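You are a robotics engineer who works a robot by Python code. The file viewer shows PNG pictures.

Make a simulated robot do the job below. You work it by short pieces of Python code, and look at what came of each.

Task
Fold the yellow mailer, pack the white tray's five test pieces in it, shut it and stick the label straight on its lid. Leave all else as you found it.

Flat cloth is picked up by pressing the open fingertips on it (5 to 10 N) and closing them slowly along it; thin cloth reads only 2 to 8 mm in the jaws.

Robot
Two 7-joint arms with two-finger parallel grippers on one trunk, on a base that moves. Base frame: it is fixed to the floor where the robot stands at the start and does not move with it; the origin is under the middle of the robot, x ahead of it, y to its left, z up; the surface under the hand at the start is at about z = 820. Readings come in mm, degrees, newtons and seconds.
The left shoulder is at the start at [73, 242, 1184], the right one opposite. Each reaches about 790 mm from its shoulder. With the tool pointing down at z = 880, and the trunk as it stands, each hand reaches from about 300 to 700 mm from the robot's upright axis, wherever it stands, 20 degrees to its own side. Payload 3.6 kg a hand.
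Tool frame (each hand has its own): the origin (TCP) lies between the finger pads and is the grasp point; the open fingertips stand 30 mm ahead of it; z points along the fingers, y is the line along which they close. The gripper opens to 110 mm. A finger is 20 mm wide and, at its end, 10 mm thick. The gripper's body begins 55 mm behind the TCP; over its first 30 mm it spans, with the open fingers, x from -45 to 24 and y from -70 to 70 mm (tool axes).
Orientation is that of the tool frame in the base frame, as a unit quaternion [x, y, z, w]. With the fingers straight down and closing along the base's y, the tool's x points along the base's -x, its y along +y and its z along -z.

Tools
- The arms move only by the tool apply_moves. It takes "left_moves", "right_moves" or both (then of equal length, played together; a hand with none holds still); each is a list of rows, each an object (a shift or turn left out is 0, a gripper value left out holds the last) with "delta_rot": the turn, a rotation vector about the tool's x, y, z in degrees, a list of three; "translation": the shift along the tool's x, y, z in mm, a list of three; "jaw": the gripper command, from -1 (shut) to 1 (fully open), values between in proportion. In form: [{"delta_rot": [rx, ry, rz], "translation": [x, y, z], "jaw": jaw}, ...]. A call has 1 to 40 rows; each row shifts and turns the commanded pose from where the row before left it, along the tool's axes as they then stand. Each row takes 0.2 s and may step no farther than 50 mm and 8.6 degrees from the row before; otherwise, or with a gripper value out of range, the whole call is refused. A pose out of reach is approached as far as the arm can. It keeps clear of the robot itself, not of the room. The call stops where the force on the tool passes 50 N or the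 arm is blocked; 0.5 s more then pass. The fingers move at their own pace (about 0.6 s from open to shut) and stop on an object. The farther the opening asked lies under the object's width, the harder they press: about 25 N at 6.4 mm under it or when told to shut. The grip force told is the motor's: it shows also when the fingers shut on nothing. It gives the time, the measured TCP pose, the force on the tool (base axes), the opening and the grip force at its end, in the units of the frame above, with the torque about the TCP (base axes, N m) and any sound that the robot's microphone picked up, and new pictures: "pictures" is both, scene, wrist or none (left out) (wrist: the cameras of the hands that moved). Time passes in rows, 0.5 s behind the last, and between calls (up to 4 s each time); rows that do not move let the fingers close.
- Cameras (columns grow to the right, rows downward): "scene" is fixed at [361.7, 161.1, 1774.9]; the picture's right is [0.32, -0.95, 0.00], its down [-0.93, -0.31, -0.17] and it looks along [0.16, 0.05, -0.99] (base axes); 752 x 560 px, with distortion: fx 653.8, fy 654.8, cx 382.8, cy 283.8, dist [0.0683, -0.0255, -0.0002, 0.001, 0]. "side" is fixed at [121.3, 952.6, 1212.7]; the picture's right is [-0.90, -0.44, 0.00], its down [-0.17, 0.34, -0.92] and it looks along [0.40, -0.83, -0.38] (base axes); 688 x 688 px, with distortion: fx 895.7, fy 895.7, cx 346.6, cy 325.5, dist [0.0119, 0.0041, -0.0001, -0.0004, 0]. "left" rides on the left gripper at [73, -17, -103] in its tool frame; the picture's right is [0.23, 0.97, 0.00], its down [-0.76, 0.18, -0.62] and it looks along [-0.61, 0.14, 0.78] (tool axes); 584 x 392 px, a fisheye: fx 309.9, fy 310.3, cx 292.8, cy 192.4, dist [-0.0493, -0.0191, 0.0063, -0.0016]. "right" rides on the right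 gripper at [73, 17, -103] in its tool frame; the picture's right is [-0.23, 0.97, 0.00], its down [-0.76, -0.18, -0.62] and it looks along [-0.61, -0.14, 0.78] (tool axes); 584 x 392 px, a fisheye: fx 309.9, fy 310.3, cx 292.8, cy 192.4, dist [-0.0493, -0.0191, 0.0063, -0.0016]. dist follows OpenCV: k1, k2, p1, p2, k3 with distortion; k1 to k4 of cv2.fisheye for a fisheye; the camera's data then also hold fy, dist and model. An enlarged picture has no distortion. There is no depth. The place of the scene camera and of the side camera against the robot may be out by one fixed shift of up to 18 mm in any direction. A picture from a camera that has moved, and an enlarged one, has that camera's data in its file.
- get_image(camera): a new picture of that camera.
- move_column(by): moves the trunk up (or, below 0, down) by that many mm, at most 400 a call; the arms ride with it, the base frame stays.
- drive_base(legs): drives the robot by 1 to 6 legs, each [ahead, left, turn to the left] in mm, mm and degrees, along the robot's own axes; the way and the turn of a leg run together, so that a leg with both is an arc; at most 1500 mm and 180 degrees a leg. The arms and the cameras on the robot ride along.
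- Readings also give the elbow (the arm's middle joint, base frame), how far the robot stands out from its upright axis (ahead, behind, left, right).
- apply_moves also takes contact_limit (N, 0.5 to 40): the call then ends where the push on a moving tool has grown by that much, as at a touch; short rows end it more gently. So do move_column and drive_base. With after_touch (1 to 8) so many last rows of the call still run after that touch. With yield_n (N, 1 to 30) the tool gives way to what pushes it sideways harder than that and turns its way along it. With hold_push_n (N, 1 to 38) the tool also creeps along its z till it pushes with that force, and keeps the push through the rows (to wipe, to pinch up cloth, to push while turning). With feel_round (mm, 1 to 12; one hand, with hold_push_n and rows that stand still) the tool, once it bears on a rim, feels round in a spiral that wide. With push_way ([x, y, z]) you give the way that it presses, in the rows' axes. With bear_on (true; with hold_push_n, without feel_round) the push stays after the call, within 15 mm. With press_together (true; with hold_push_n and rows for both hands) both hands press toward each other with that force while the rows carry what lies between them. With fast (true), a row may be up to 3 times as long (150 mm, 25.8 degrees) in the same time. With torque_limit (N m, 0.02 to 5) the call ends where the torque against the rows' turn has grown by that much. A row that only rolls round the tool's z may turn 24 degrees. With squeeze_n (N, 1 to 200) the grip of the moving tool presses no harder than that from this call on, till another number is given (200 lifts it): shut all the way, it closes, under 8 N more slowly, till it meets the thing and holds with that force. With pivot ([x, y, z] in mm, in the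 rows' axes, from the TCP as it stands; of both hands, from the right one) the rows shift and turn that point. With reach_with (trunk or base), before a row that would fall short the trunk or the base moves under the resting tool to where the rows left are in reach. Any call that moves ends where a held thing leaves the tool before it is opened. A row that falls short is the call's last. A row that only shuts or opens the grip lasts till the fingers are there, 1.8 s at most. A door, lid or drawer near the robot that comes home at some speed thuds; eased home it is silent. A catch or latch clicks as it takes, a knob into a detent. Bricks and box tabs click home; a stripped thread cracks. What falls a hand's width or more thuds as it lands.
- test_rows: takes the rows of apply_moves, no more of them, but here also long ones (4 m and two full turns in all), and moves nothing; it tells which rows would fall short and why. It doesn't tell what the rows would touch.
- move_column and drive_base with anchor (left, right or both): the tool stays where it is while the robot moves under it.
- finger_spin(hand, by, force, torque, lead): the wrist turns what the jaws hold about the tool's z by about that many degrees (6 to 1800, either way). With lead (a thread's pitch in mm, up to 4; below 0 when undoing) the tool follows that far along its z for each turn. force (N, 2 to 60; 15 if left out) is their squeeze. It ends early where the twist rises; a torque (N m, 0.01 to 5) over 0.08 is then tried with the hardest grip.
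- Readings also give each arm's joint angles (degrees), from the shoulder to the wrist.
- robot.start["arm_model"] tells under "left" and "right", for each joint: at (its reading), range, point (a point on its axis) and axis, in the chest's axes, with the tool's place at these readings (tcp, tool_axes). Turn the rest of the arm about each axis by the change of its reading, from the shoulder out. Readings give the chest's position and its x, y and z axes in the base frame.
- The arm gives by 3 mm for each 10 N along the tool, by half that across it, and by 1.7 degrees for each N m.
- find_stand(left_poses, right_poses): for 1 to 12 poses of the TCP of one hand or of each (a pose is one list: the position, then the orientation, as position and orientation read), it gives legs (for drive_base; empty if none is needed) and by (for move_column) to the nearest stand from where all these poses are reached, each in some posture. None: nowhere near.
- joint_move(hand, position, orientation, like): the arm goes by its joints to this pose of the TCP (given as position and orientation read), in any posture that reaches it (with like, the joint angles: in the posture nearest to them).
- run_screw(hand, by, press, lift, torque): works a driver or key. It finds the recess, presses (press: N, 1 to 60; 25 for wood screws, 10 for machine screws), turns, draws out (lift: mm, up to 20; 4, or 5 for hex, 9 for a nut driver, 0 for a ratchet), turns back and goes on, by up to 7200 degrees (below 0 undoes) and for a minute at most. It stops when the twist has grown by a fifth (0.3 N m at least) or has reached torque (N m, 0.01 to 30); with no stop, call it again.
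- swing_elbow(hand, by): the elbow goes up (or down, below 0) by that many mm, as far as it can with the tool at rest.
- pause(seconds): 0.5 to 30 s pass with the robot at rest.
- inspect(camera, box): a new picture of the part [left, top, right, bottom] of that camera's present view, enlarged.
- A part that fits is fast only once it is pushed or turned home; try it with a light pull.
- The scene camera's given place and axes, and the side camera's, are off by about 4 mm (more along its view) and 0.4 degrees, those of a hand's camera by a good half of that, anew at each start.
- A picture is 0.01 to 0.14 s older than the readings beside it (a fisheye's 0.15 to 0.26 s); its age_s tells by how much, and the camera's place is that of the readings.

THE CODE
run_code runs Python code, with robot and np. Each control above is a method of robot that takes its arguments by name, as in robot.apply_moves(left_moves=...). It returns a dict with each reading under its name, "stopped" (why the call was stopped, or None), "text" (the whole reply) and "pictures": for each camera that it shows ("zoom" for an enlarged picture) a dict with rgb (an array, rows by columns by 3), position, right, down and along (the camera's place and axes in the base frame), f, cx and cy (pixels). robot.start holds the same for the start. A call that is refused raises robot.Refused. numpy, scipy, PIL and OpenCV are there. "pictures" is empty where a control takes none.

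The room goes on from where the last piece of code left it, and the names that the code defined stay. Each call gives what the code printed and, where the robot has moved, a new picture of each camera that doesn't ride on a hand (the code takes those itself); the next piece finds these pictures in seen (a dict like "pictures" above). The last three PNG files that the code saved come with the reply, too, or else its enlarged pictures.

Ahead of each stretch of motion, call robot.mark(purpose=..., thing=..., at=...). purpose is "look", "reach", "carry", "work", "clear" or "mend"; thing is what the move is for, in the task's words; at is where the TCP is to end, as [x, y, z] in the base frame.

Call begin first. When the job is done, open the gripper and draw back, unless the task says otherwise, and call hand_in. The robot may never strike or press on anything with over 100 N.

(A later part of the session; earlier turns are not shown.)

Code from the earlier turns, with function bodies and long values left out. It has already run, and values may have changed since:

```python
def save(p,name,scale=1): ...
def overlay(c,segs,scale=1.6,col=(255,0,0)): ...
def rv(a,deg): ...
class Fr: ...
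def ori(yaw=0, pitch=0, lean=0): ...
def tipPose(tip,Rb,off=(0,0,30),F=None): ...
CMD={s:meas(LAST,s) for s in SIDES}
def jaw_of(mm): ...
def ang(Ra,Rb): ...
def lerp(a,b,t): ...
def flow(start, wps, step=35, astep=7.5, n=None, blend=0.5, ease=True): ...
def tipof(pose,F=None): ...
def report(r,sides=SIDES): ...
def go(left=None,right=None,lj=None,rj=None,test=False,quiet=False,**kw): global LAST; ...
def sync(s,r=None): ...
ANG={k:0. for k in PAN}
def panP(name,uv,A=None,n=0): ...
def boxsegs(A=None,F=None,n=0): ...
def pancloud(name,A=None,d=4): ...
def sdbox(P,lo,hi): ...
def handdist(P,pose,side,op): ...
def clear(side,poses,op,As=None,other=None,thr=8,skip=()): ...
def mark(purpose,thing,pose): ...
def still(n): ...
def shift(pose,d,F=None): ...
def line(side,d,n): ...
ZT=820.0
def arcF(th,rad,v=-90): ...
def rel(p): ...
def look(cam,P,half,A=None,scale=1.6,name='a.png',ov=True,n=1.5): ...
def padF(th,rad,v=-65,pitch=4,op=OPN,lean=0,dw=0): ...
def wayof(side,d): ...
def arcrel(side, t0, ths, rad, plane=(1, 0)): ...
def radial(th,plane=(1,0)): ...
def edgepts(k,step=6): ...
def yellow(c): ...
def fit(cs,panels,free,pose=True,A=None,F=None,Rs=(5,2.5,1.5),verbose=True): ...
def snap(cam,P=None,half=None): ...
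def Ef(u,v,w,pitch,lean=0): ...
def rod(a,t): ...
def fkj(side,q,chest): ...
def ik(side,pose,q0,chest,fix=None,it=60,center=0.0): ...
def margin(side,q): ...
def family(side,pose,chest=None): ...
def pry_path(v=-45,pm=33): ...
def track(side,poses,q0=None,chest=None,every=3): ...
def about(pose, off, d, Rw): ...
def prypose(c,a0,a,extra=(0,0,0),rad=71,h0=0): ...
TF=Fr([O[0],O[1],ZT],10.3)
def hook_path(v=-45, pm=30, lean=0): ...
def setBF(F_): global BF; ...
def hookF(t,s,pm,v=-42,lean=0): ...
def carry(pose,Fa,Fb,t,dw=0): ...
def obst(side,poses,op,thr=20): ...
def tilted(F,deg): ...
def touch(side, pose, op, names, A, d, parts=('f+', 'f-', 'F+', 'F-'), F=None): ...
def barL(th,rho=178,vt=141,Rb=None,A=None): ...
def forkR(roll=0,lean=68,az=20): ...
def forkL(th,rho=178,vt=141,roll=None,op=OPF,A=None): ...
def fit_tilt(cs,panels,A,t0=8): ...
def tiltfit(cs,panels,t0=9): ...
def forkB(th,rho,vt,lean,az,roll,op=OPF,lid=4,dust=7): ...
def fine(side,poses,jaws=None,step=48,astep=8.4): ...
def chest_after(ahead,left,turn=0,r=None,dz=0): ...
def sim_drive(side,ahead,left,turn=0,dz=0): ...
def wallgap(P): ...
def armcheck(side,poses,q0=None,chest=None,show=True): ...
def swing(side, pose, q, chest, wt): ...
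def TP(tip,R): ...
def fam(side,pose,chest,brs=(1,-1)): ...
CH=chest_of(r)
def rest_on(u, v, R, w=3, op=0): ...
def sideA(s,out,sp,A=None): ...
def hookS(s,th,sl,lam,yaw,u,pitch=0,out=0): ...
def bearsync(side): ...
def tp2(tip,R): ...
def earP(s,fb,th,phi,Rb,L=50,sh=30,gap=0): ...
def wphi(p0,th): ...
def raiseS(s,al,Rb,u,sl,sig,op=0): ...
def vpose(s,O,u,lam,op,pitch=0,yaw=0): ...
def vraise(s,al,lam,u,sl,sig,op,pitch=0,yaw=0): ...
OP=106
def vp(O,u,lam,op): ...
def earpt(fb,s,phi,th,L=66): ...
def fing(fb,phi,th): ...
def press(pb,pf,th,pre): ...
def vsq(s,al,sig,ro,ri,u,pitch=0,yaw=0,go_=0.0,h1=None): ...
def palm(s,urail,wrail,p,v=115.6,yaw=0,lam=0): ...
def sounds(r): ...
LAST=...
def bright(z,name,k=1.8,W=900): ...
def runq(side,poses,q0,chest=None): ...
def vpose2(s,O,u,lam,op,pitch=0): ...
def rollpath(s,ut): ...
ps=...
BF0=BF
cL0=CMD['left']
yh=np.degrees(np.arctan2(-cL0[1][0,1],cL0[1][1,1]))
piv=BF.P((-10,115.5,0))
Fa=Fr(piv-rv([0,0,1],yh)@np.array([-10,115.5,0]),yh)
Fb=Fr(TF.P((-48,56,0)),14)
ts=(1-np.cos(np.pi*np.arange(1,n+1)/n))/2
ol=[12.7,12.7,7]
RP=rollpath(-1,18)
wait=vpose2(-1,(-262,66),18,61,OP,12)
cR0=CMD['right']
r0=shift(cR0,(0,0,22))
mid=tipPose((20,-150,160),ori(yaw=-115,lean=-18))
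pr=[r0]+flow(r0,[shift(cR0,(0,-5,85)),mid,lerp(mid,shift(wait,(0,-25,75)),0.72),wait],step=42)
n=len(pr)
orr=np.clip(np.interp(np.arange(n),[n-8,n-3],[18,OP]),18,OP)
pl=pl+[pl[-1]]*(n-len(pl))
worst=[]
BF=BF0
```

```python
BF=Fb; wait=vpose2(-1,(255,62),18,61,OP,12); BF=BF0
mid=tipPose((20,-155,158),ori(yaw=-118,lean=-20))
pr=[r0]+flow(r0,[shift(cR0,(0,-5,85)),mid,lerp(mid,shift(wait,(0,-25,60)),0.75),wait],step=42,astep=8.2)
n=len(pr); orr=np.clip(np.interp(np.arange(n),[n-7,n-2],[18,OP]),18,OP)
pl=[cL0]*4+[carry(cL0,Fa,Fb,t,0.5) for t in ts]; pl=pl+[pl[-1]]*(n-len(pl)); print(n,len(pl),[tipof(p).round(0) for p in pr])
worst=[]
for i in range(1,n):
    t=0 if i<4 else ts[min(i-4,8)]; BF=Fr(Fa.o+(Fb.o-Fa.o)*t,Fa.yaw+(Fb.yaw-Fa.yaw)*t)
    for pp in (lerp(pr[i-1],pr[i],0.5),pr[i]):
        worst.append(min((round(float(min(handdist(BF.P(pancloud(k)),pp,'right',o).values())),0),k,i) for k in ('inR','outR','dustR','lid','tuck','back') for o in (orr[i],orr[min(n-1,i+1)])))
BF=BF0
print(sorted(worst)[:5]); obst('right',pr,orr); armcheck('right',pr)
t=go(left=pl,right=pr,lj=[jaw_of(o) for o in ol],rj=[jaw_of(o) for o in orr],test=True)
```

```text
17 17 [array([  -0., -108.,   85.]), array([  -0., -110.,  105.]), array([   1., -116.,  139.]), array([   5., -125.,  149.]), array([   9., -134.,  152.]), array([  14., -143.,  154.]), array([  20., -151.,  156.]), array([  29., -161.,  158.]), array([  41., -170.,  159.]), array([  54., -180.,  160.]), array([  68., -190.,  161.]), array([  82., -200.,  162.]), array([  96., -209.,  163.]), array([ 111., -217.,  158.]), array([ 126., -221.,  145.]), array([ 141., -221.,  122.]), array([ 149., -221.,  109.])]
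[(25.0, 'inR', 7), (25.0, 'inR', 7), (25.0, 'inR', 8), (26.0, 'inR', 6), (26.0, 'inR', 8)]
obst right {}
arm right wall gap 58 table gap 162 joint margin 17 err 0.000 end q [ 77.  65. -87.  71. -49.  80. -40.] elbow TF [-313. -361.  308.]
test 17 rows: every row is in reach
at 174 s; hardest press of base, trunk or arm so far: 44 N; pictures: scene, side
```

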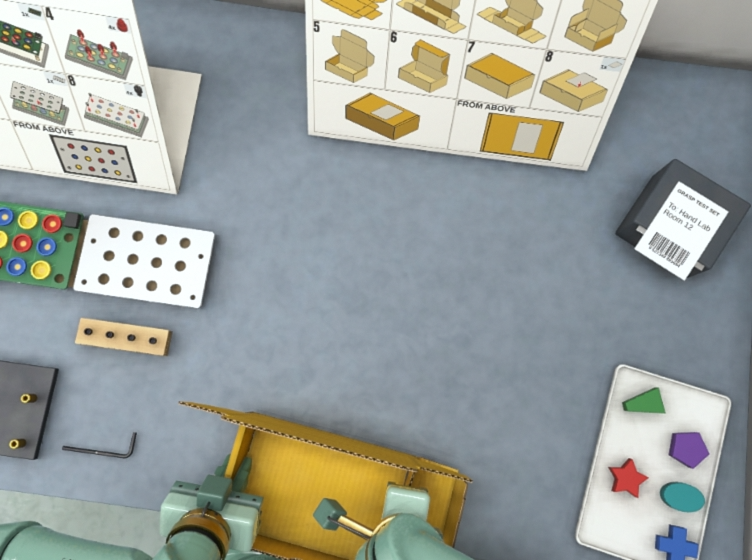

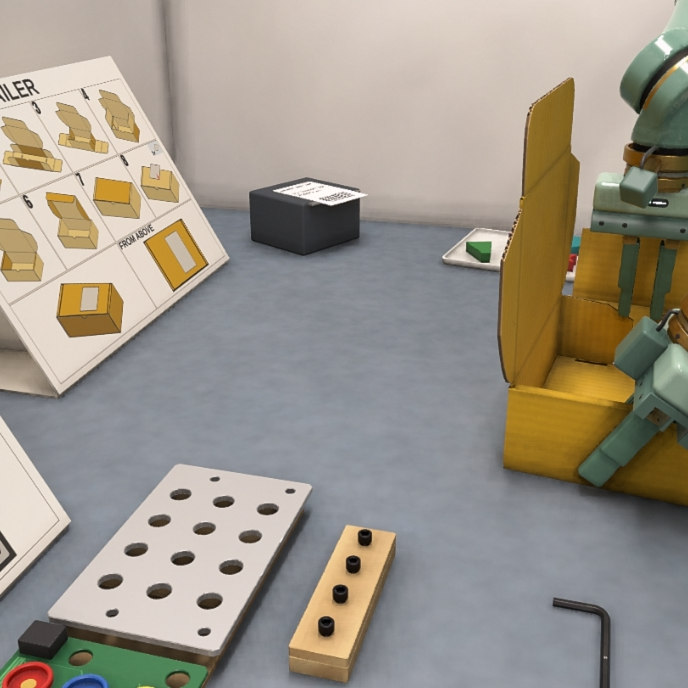

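```python
mark('carry','yellow mailer',pl[-1])
r=go(left=pl,right=pr,lj=[jaw_of(o) for o in ol],rj=[jaw_of(o) for o in orr]); print(sounds(r))
BF=Fb
zS=snap('scene',(10,0,60),170); zD=snap('side',(0,60,100),330); cR=snap('right')
F_,A=fit([zS,zD],['outL','inR','outR','tuck','dustR','dustL','front'],['back','front','lid','outR','inR'],A=ANG,Rs=(10,6,4,2.5,1.5))
overlay(zS,boxsegs(A,F_,n=0),1.5).save('a.png'); overlay(cR,boxsegs(A,F_,n=0),1.6).save('b.png')
```

```text
left tip [ 69.  116.   12.2] err [-1.3 -0.4 -1.4] 0.6 deg F [-0.7  0.7  5.3] T [ 0.01  0.37 -0.06] open 9.3 grip 13.1 q [54.0, 14.0, -73.3, 106.0, 58.8, -121.3, 119.9]
  right tip [ 148.  -221.5  106.2] err [-0.7 -0.4 -3.3] 0.5 deg F [-0.2  0.6  0.1] T [-0.   -0.02  0.  ] open 105.6 grip 0.1 q [82.5, 65.7, -96.8, 71.0, -43.6, 78.5, -42.2]
  stopped: None ['time: 177.4', "left joints allow a turn about the tool's z of: [320.0, -90.0]", "right joints allow a turn about the tool's z of: [230.0, -130.0]", 'hardest press of base, trunk or arm so far: 44 N', 'stops so far: 2, the hardest at 62 N']
[]
fit n {'outL': 21, 'inR': 59, 'outR': 13, 'tuck': 81, 'dustR': 54, 'dustL': 58, 'front': 27} med 0.27 d [-1.56  2.38 -0.26] {'back': np.float64(89.4), 'front': np.float64(88.2), 'lid': np.float64(-1.4), 'outR': np.float64(42.0), 'inR': np.float64(22.1)} yaw 13.74
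at 177 s; hardest press of base, trunk or arm so far: 44 N; pictures: scene, side, a.png, b.png
```

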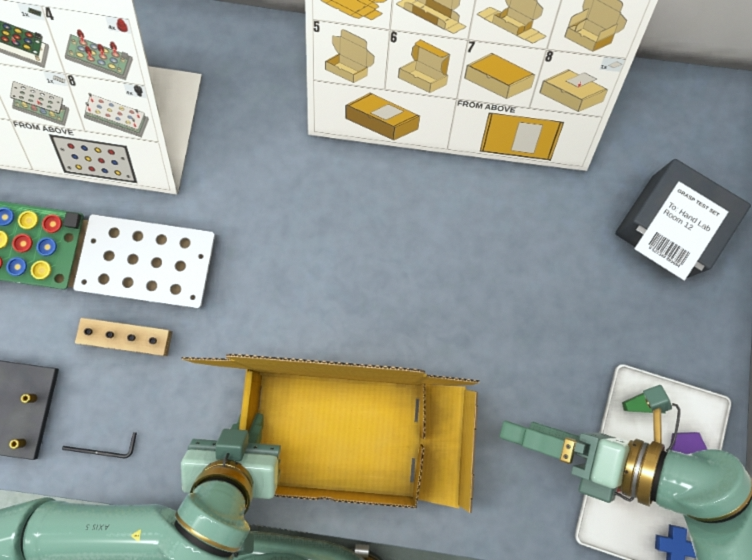

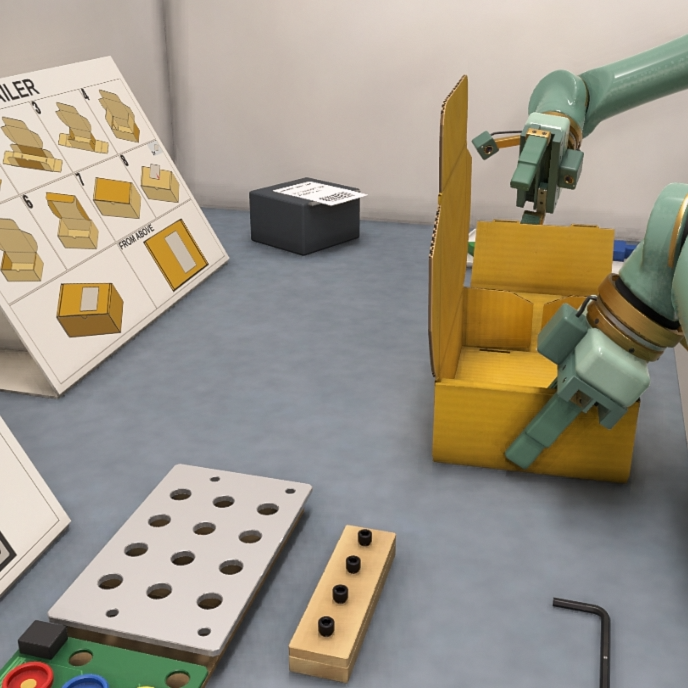

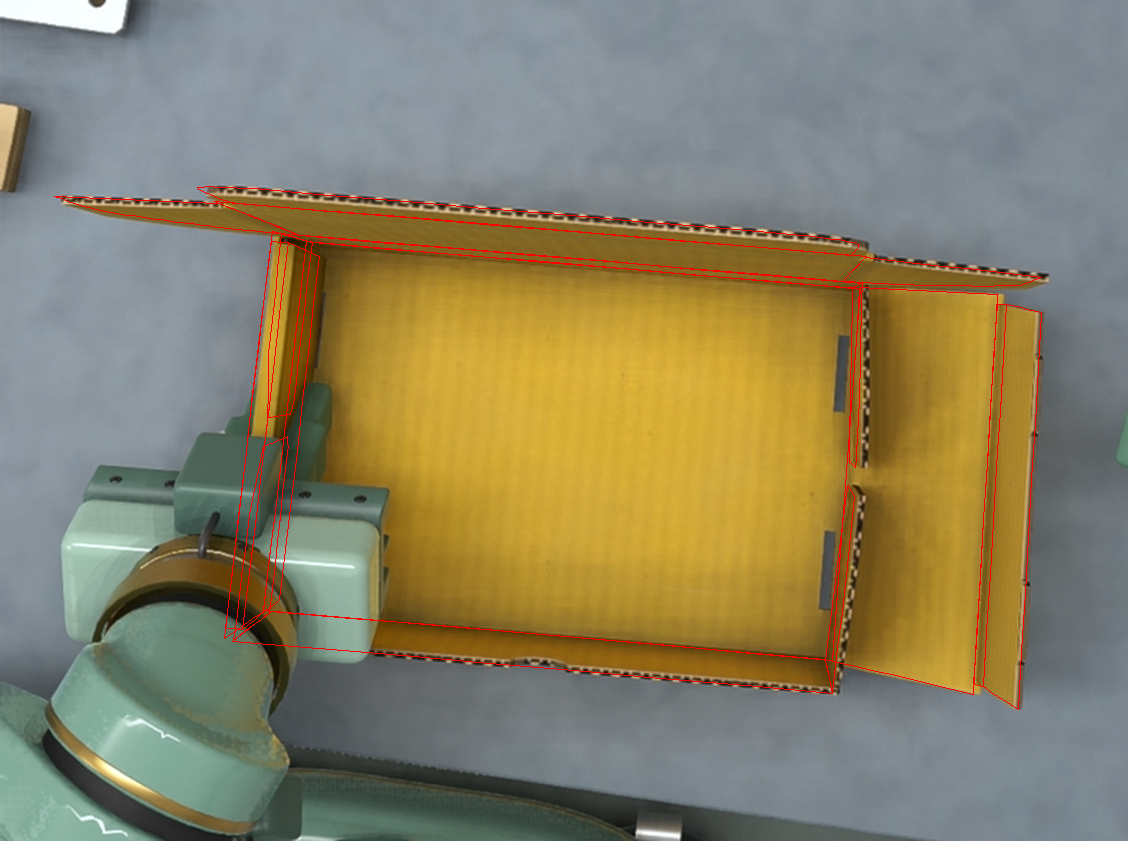

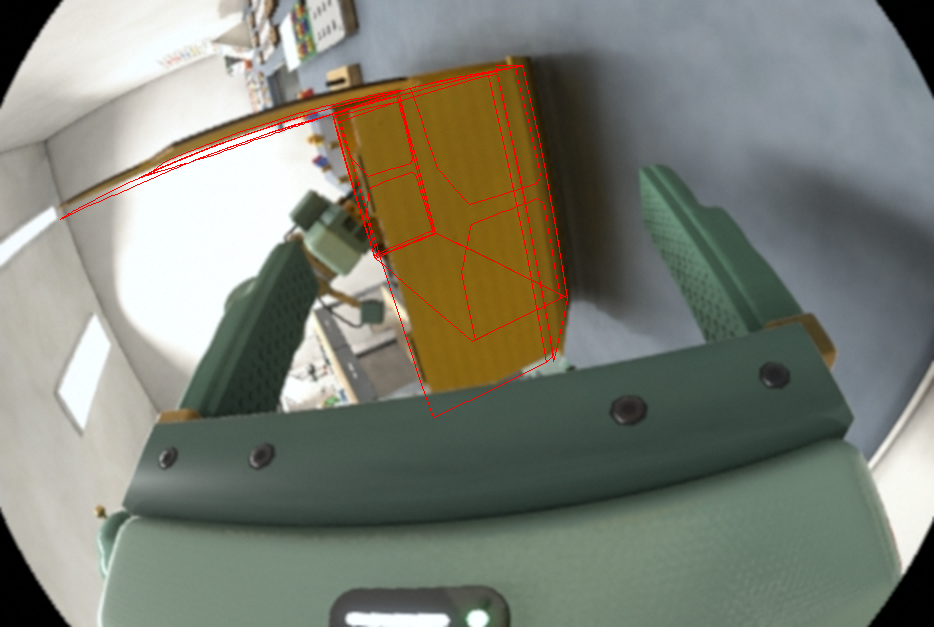

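```python
cmdL=CMD['left']; setBF(Fr(F_.P((0,-0.6,0)),F_.yaw)); ANG.update(back=89.4,front=88.2,lid=-1.2,outR=42,spR=22,inR=22.1,earFR=88,earBR=88); sync('right')
RP=rollpath(-1,18)
A=sideA(-1,39,45); E=panP('outR',(0,-(191.5-14)),A,-1.5); st=vpose2(-1,(-E[1],E[2]),18,61,OP,12)
ap=[vpose2(-1,O,18,61,OP,12) for O in ((232,57),(207,48),(183,38))]+[st]
dense=flow(CMD['right'],ap,step=5,blend=0)
clear('right',dense,OP,thr=14)
pr=ap+[x[0] for x in RP[1:]]; orr=[OP]*len(ap)+[x[1] for x in RP[1:]]
orr[12:15]=[65.5,65.5,65.5]; print(np.round(orr,1))
print('max step',max(ang(a[1],b[1]) for a,b in zip(pr,pr[1:])))
clear('right',[x[0] for x in RP],[x[1] for x in RP],[x[2] for x in RP],other=(cmdL,9),thr=12,skip=('earBR','earFR','outR','spR','inR'))
Q,I=runq('right',pr,LAST['right_joint angles']); print(Q[-1].round(0),I.min(0).round(0),abs(Q[:,5]).min(),abs(np.diff(Q,axis=0)).max())
go(right=pr,test=True);
```

```text
box in table frame [-49.7  57.3   0. ] 13.77
clear right {('outR', 'f+'): (3.2, 19), ('spR', 'f+'): (5.9, 19), ('inR', 'f+'): (9.9, 19), ('spR', 'F+'): (11.8, 19), ('inR', 'F+'): (11.8, 19), ('outR', 'F+'): (13.0, 19)}
[106.  106.  106.  106.  106.  106.  106.  106.   92.   78.   69.   65.2
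  65.5  65.5  65.5  61.9  58.6  54.7  49.5  42.6  35.   27.3  19.5]
max step 6.539420784093993
clear right {'hand': (119.4, 16)}
[  95.   51. -113.  113. -142.   58.   61.] [ 22.  74. 137.   0. 297.] 25.727143495015298 17.8022239932034
test 23 rows: every row is in reach
at 177 s; hardest press of base, trunk or arm so far: 44 N; pictures: scene, side
```

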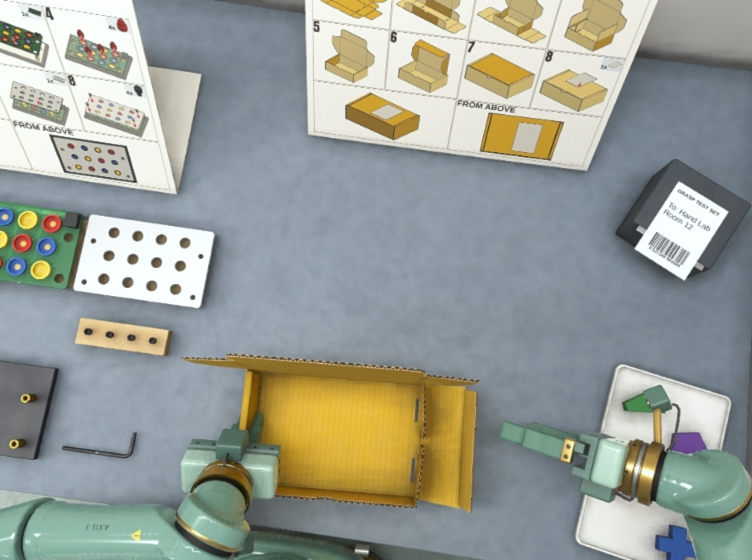

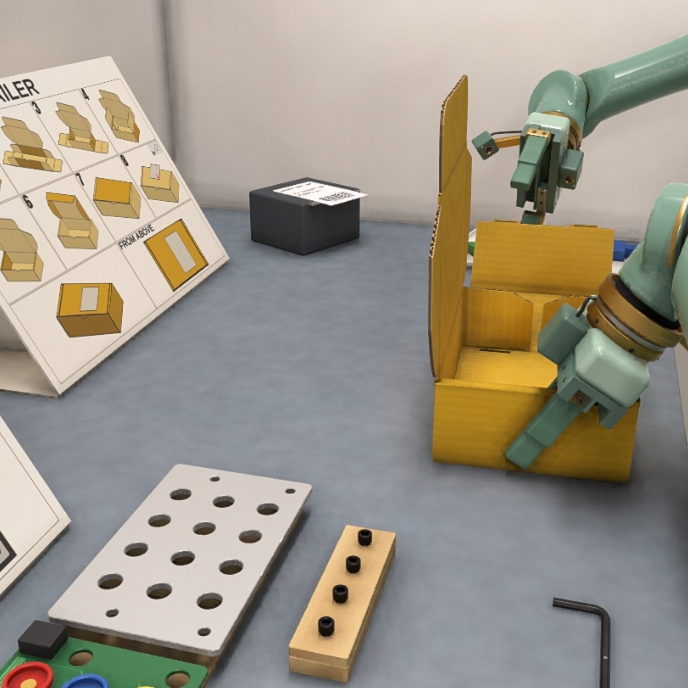

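```python
orr[11:15]=[65.3]*4
k=17
p1=pr[:k]+[pr[k-1]]; o1=[OP]+orr[:k]
mark('work','right side wall of the yellow mailer',pr[-1])
r=go(right=p1,rj=[jaw_of(o) for o in o1]); report(r,['left']); print(sounds(r))
cR=snap('right'); zS=snap('scene',(10,-60,30),110)
A=dict(RP[k-len(ap)][2]); overlay(cR,boxsegs(A,n=0),1.6).save('a.png'); save(zS,'b.png',1.4)
```

```text
right tip [ 26.1 -96.9  60.7] err [-1.  -0.5  0.4] 0.5 deg F [-0.1 -1.4  1.4] T [-0.02 -0.   -0.02] open 58.7 grip 0.9 q [110.2, 53.5, -128.1, 115.4, -124.8, 35.4, 68.1]
  stopped: None ['time: 181.5', "right joints allow a turn about the tool's z of: [120.0, -260.0]", 'hardest press of base, trunk or arm so far: 44 N', 'stops so far: 2, the hardest at 62 N']
  left tip [ 11.4 113.8  12.3] err [-1.   0.1 -1.4] 0.8 deg F [-0.   0.8  6.1] T [ 0.03  0.24 -0.12] open 9.3 grip 12.8 q [55.0, 14.2, -74.1, 106.3, 59.6, -121.5, 121.0]
  stopped: None ['time: 181.5', "right joints allow a turn about the tool's z of: [120.0, -260.0]", 'hardest press of base, trunk or arm so far: 44 N', 'stops so far: 2, the hardest at 62 N']
[]
at 182 s; hardest press of base, trunk or arm so far: 44 N; pictures: scene, side, a.png, b.png
```

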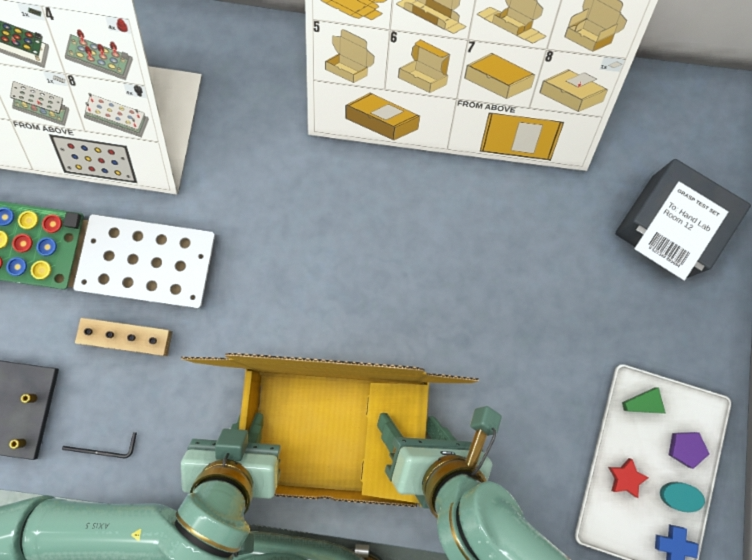

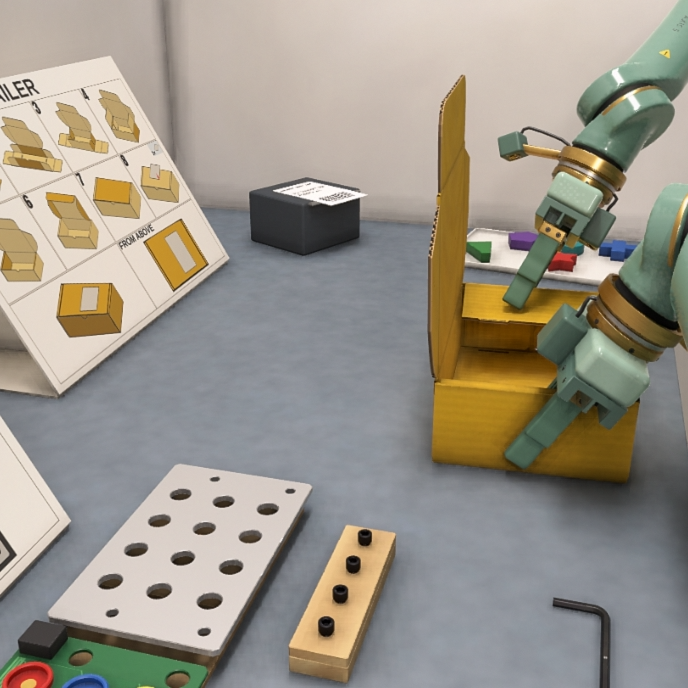

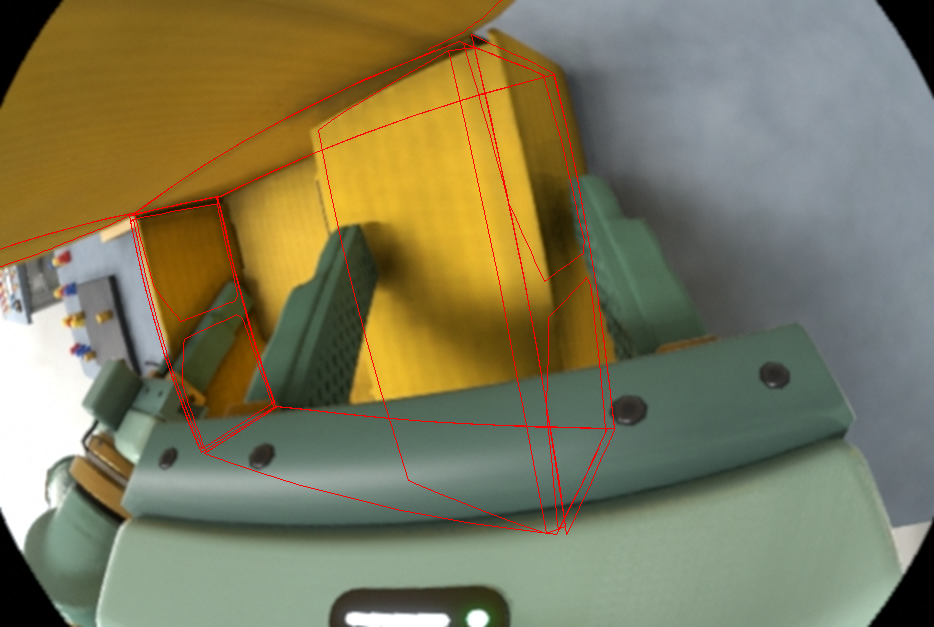

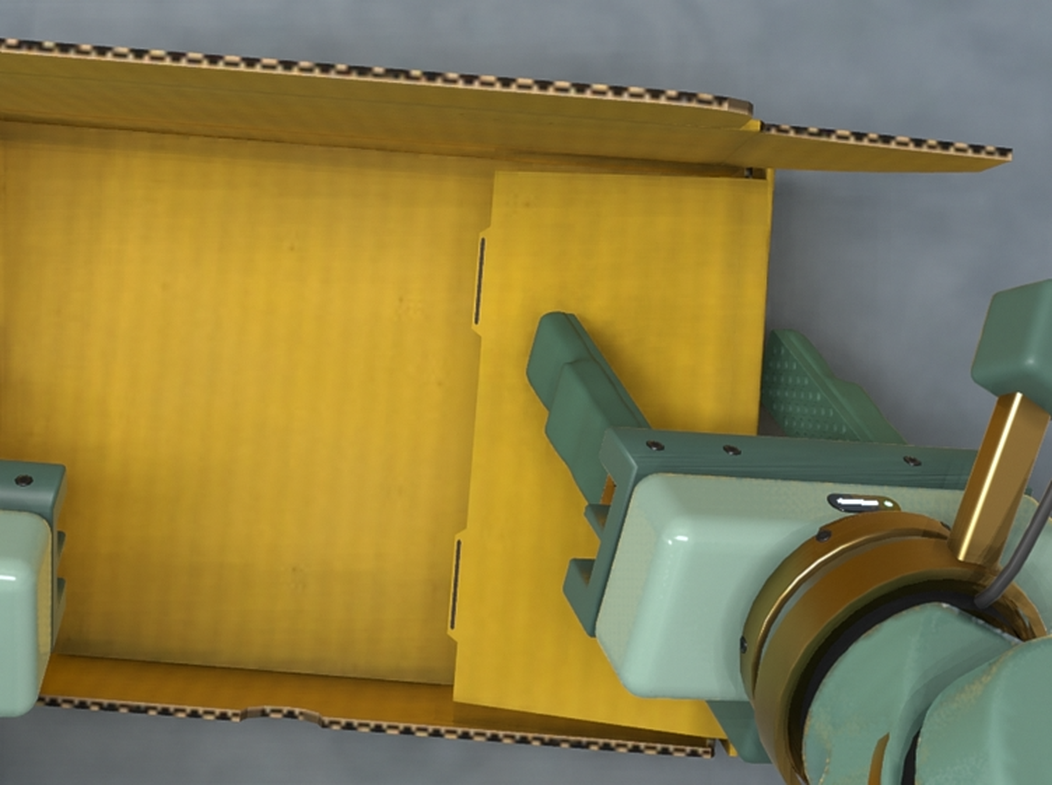

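```python
BF=Fr(BF.P((0,-1.7,0)),BF.yaw); RP=rollpath(-1,18)
Rf=ori(yaw=180,pitch=25,lean=1.5)   # top a little inboard
fin=tipPose((27,-116.3,22.5),Rf); print('bulge',BF.inv(fin[0]+fin[1]@np.array([-45,0,-57.])).round(1))
p2=[x[0] for x in RP[14:]]+[lerp(RP[-1][0],fin,0.6),fin]; o2=[58.6]+[x[1] for x in RP[14:]]+[15,11.2]
p2=p2+[fin]*2
print([tipof(p).round(1) for p in p2],np.round(o2,1))
r=go(right=p2,rj=[jaw_of(o) for o in o2]); report(r,['left']); print(sounds(r))
cR=snap('right'); save(cR,'a.png',1.6); zS=snap('scene',(42,-110,3),20); save(zS,'b.png',1.2); zD=snap('side',(20,-110,40),70); save(zD,'c.png',1.3)
```

```text
bulge [ -50.6 -114.7   82.3]
[array([ 27.1, -96.6,  53.3]), array([ 27.1, -98.2,  45.9]), array([  27.1, -101.1,   39.1]), array([  27.1, -104.8,   33.3]), array([  27.1, -108.4,   28.3]), array([  27.1, -112.2,   23.7]), array([  27. , -114.6,   22.9]), array([  27. , -116.3,   22.5]), array([  27. , -116.3,   22.5]), array([  27. , -116.3,   22.5])] [58.6 54.7 49.5 42.6 35.  27.3 19.5 15.  11.2]
  right tip [  25.7 -109.4   27.9] err [-1.4  5.7  5.3] 2.4 deg F [-2.7 14.6 13.5] T [ 1.35 -0.03  0.04] open 23.6 grip 25.2 q [107.8, 42.3, -129.2, 114.8, -144.4, 59.6, 70.8]
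  stopped: None ['time: 183.6', "right joints allow a turn about the tool's z of: [130.0, -260.0]", 'hardest press of base, trunk or arm so far: 44 N', 'stops so far: 2, the hardest at 62 N']
  left tip [  9.6 113.6  13.9] err [-2.8 -1.8  0.2] 0.8 deg F [ 2.8 -9.   2.6] T [0.31 0.13 0.17] open 9.3 grip 13.4 q [55.0, 13.8, -74.3, 105.6, 59.2, -121.0, 120.9]
  stopped: None ['time: 183.6', "right joints allow a turn about the tool's z of: [130.0, -260.0]", 'hardest press of base, trunk or arm so far: 44 N', 'stops so far: 2, the hardest at 62 N']
[]
at 184 s; hardest press of base, trunk or arm so far: 44 N; pictures: scene, side, a.png, b.png, c.png
```

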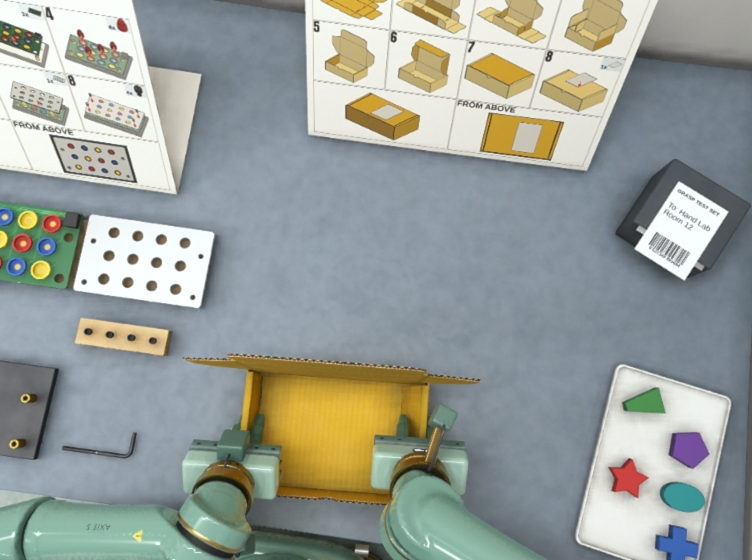

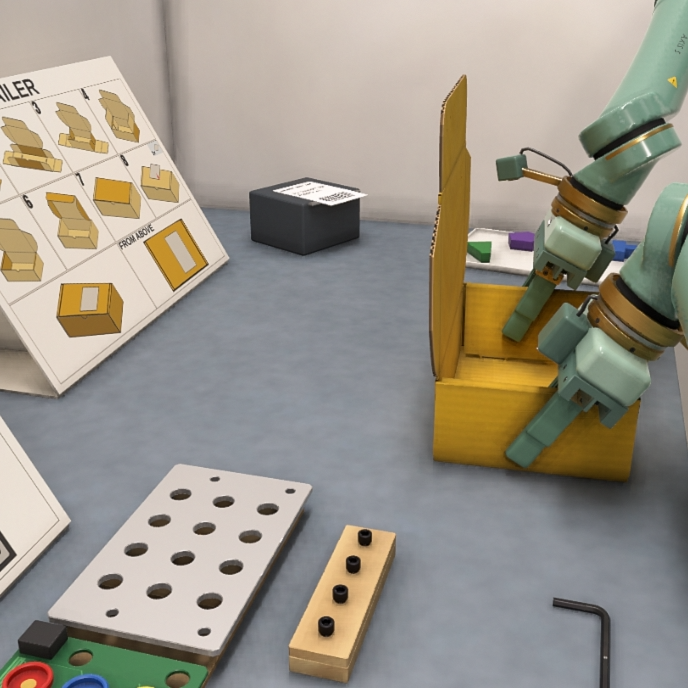

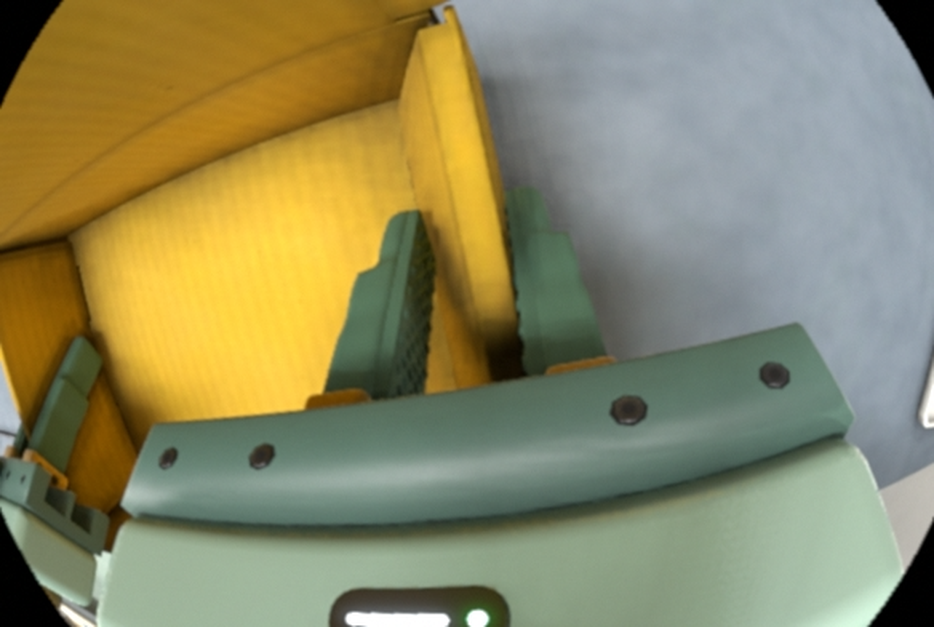

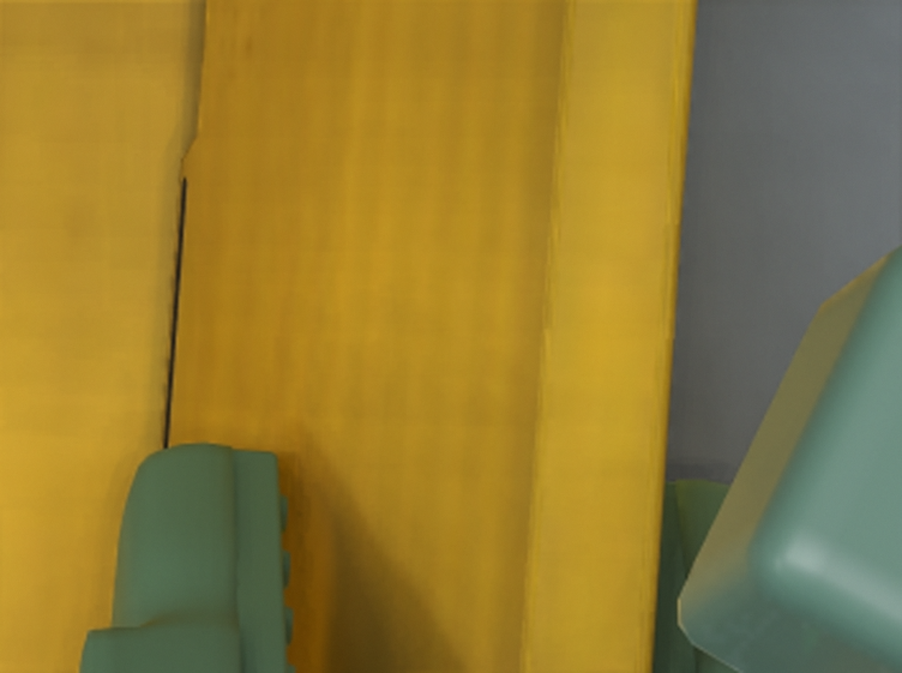

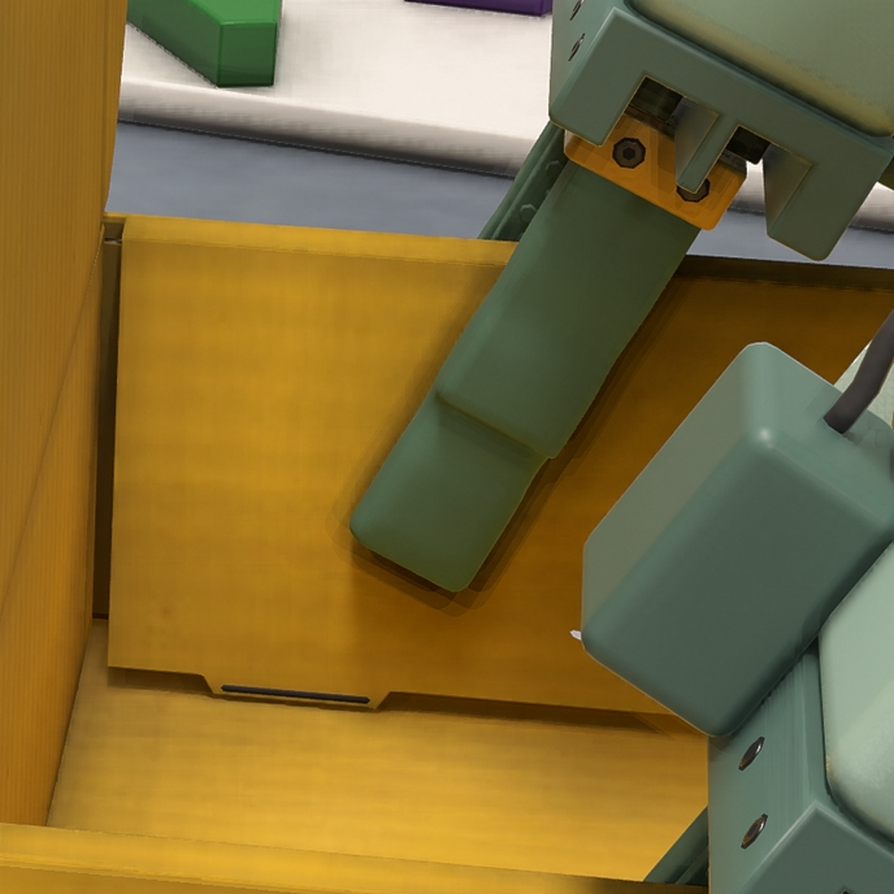

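```python
c0=CMD['right']
p3=[shift(c0,(0,0.5,d)) for d in (3,6,8)]; p3+=[p3[-1]]*2
mark('mend','right side wall of the yellow mailer',p3[-1])
r=go(right=p3); report(r,['left']); print(sounds(r))
cR=snap('right'); save(cR,'a.png',1.6); zS=snap('scene',(42,-110,3),20); save(zS,'b.png',1.2); zD=snap('side',(20,-110,40),70); save(zD,'c.png',1.3)
```

```text
right tip [  27.1 -114.3   30.5] err [0. 1. 0.] 1.0 deg F [-0.8  4.5  3.8] T [0.5  0.21 0.15] open 14.2 grip 11.7 q [108.7, 42.0, -129.5, 115.0, -144.0, 61.2, 69.8]
  stopped: None ['time: 185.7', "right joints allow a turn about the tool's z of: [130.0, -250.0]", 'hardest press of base, trunk or arm so far: 44 N', 'stops so far: 2, the hardest at 62 N']
  left tip [ 10.9 112.7  14.1] err [-1.4 -2.8  0.4] 0.8 deg F [ 0.8 -6.9  5.3] T [0.22 0.22 0.02] open 9.3 grip 13.0 q [55.0, 13.8, -74.3, 105.8, 59.3, -121.2, 121.0]
  stopped: None ['time: 185.7', "right joints allow a turn about the tool's z of: [130.0, -250.0]", 'hardest press of base, trunk or arm so far: 44 N', 'stops so far: 2, the hardest at 62 N']
[]
at 186 s; hardest press of base, trunk or arm so far: 44 N; pictures: scene, side, a.png, b.png, c.png
```

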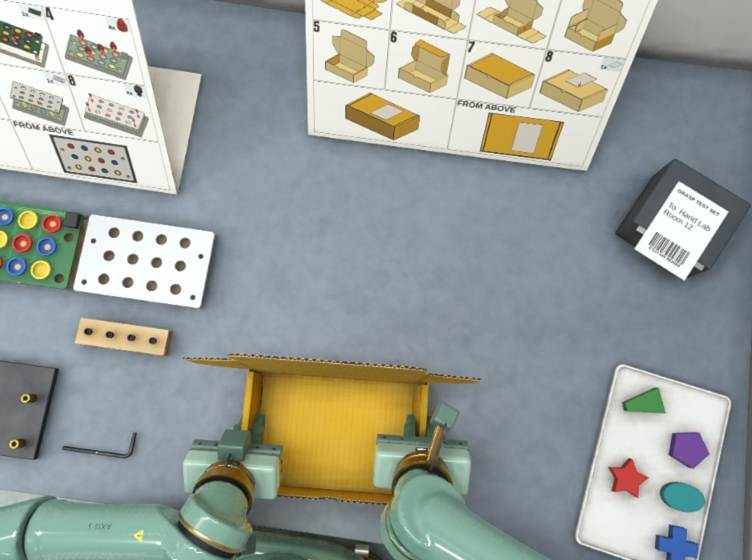

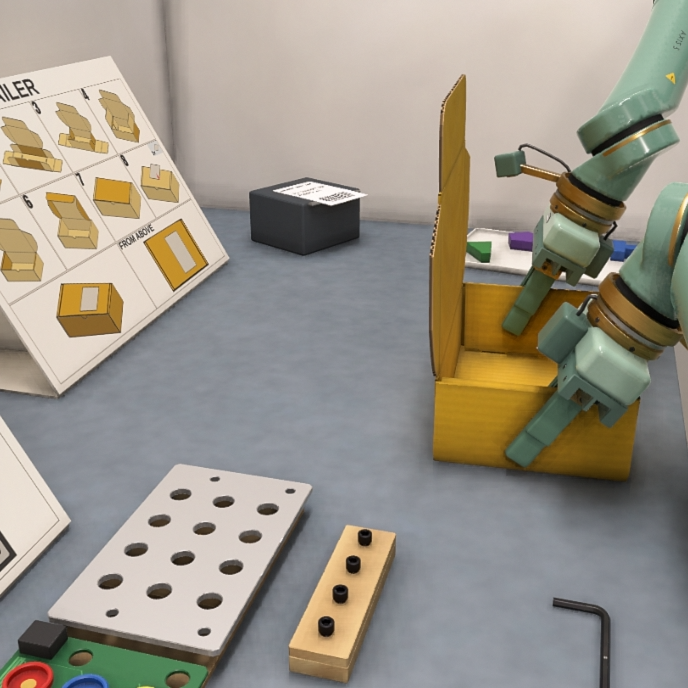

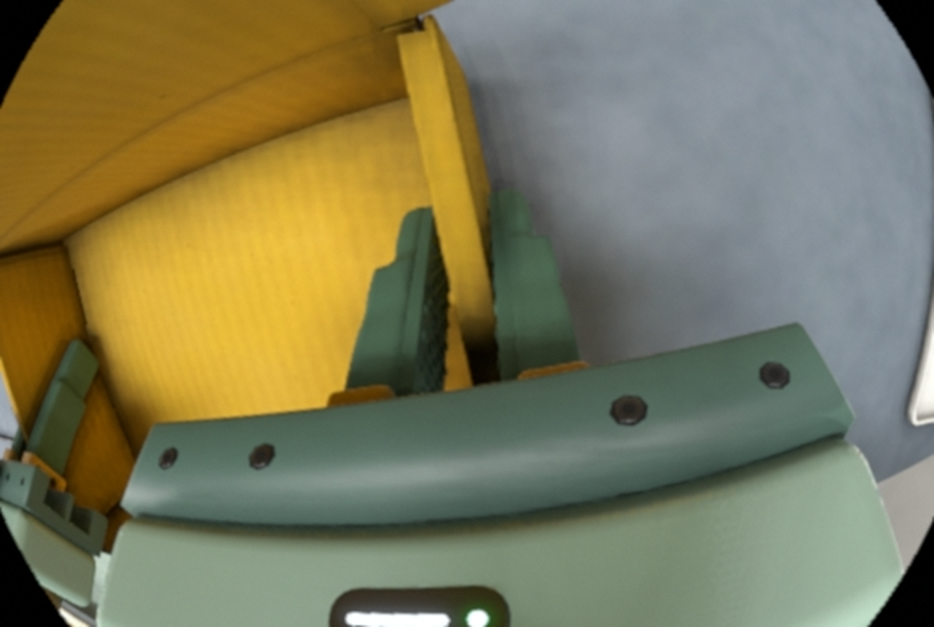

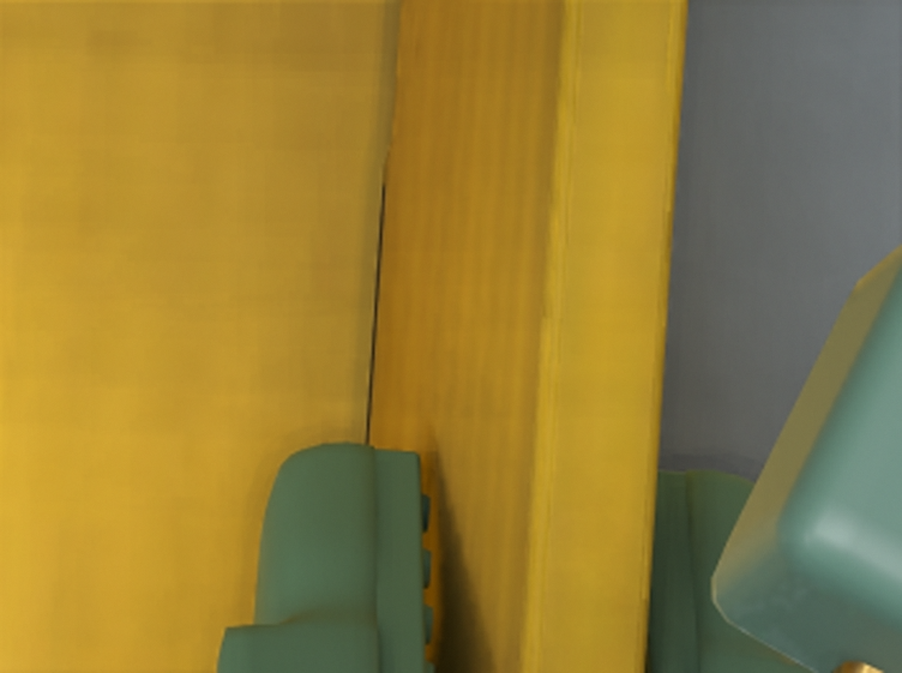

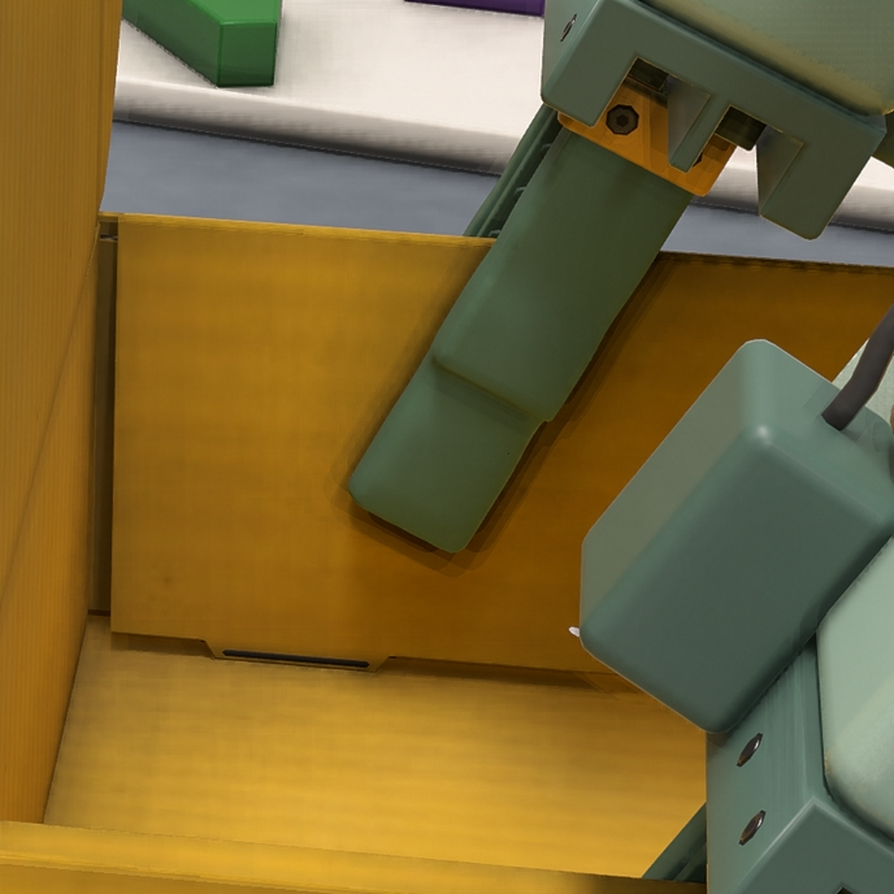

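```python
c0=CMD['right']
p3=[shift(c0,(0,0.3,0.5))]*4
mark('work','right side wall of the yellow mailer',p3[-1])
r=go(right=p3,rj=jaw_of(6.5)); report(r,['left']); print(sounds(r))
zS=snap('scene',(42,-110,3),20); save(zS,'b.png',1.2); zD=snap('side',(20,-110,40),70); save(zD,'c.png',1.3)
```

```text
right tip [  27.5 -115.2   30.8] err [ 0.4  0.1 -0.2] 0.5 deg F [-2.   0.4  2.3] T [0.43 0.12 0.24] open 9.2 grip 16.8 q [108.8, 41.8, -129.6, 114.9, -144.2, 61.7, 69.7]
  stopped: None ['time: 186.9', "right joints allow a turn about the tool's z of: [130.0, -250.0]", 'hardest press of base, trunk or arm so far: 44 N', 'stops so far: 2, the hardest at 62 N']
  left tip [ 10.4 114.2  14.3] err [-1.9 -1.2  0.6] 0.7 deg F [-1.7 -2.2  4.4] T [0.11 0.27 0.06] open 9.3 grip 13.2 q [54.9, 14.1, -74.3, 106.0, 59.3, -121.1, 121.0]
  stopped: None ['time: 186.9', "right joints allow a turn about the tool's z of: [130.0, -250.0]", 'hardest press of base, trunk or arm so far: 44 N', 'stops so far: 2, the hardest at 62 N']
[]
at 187 s; hardest press of base, trunk or arm so far: 44 N; pictures: scene, side, b.png, c.png
```

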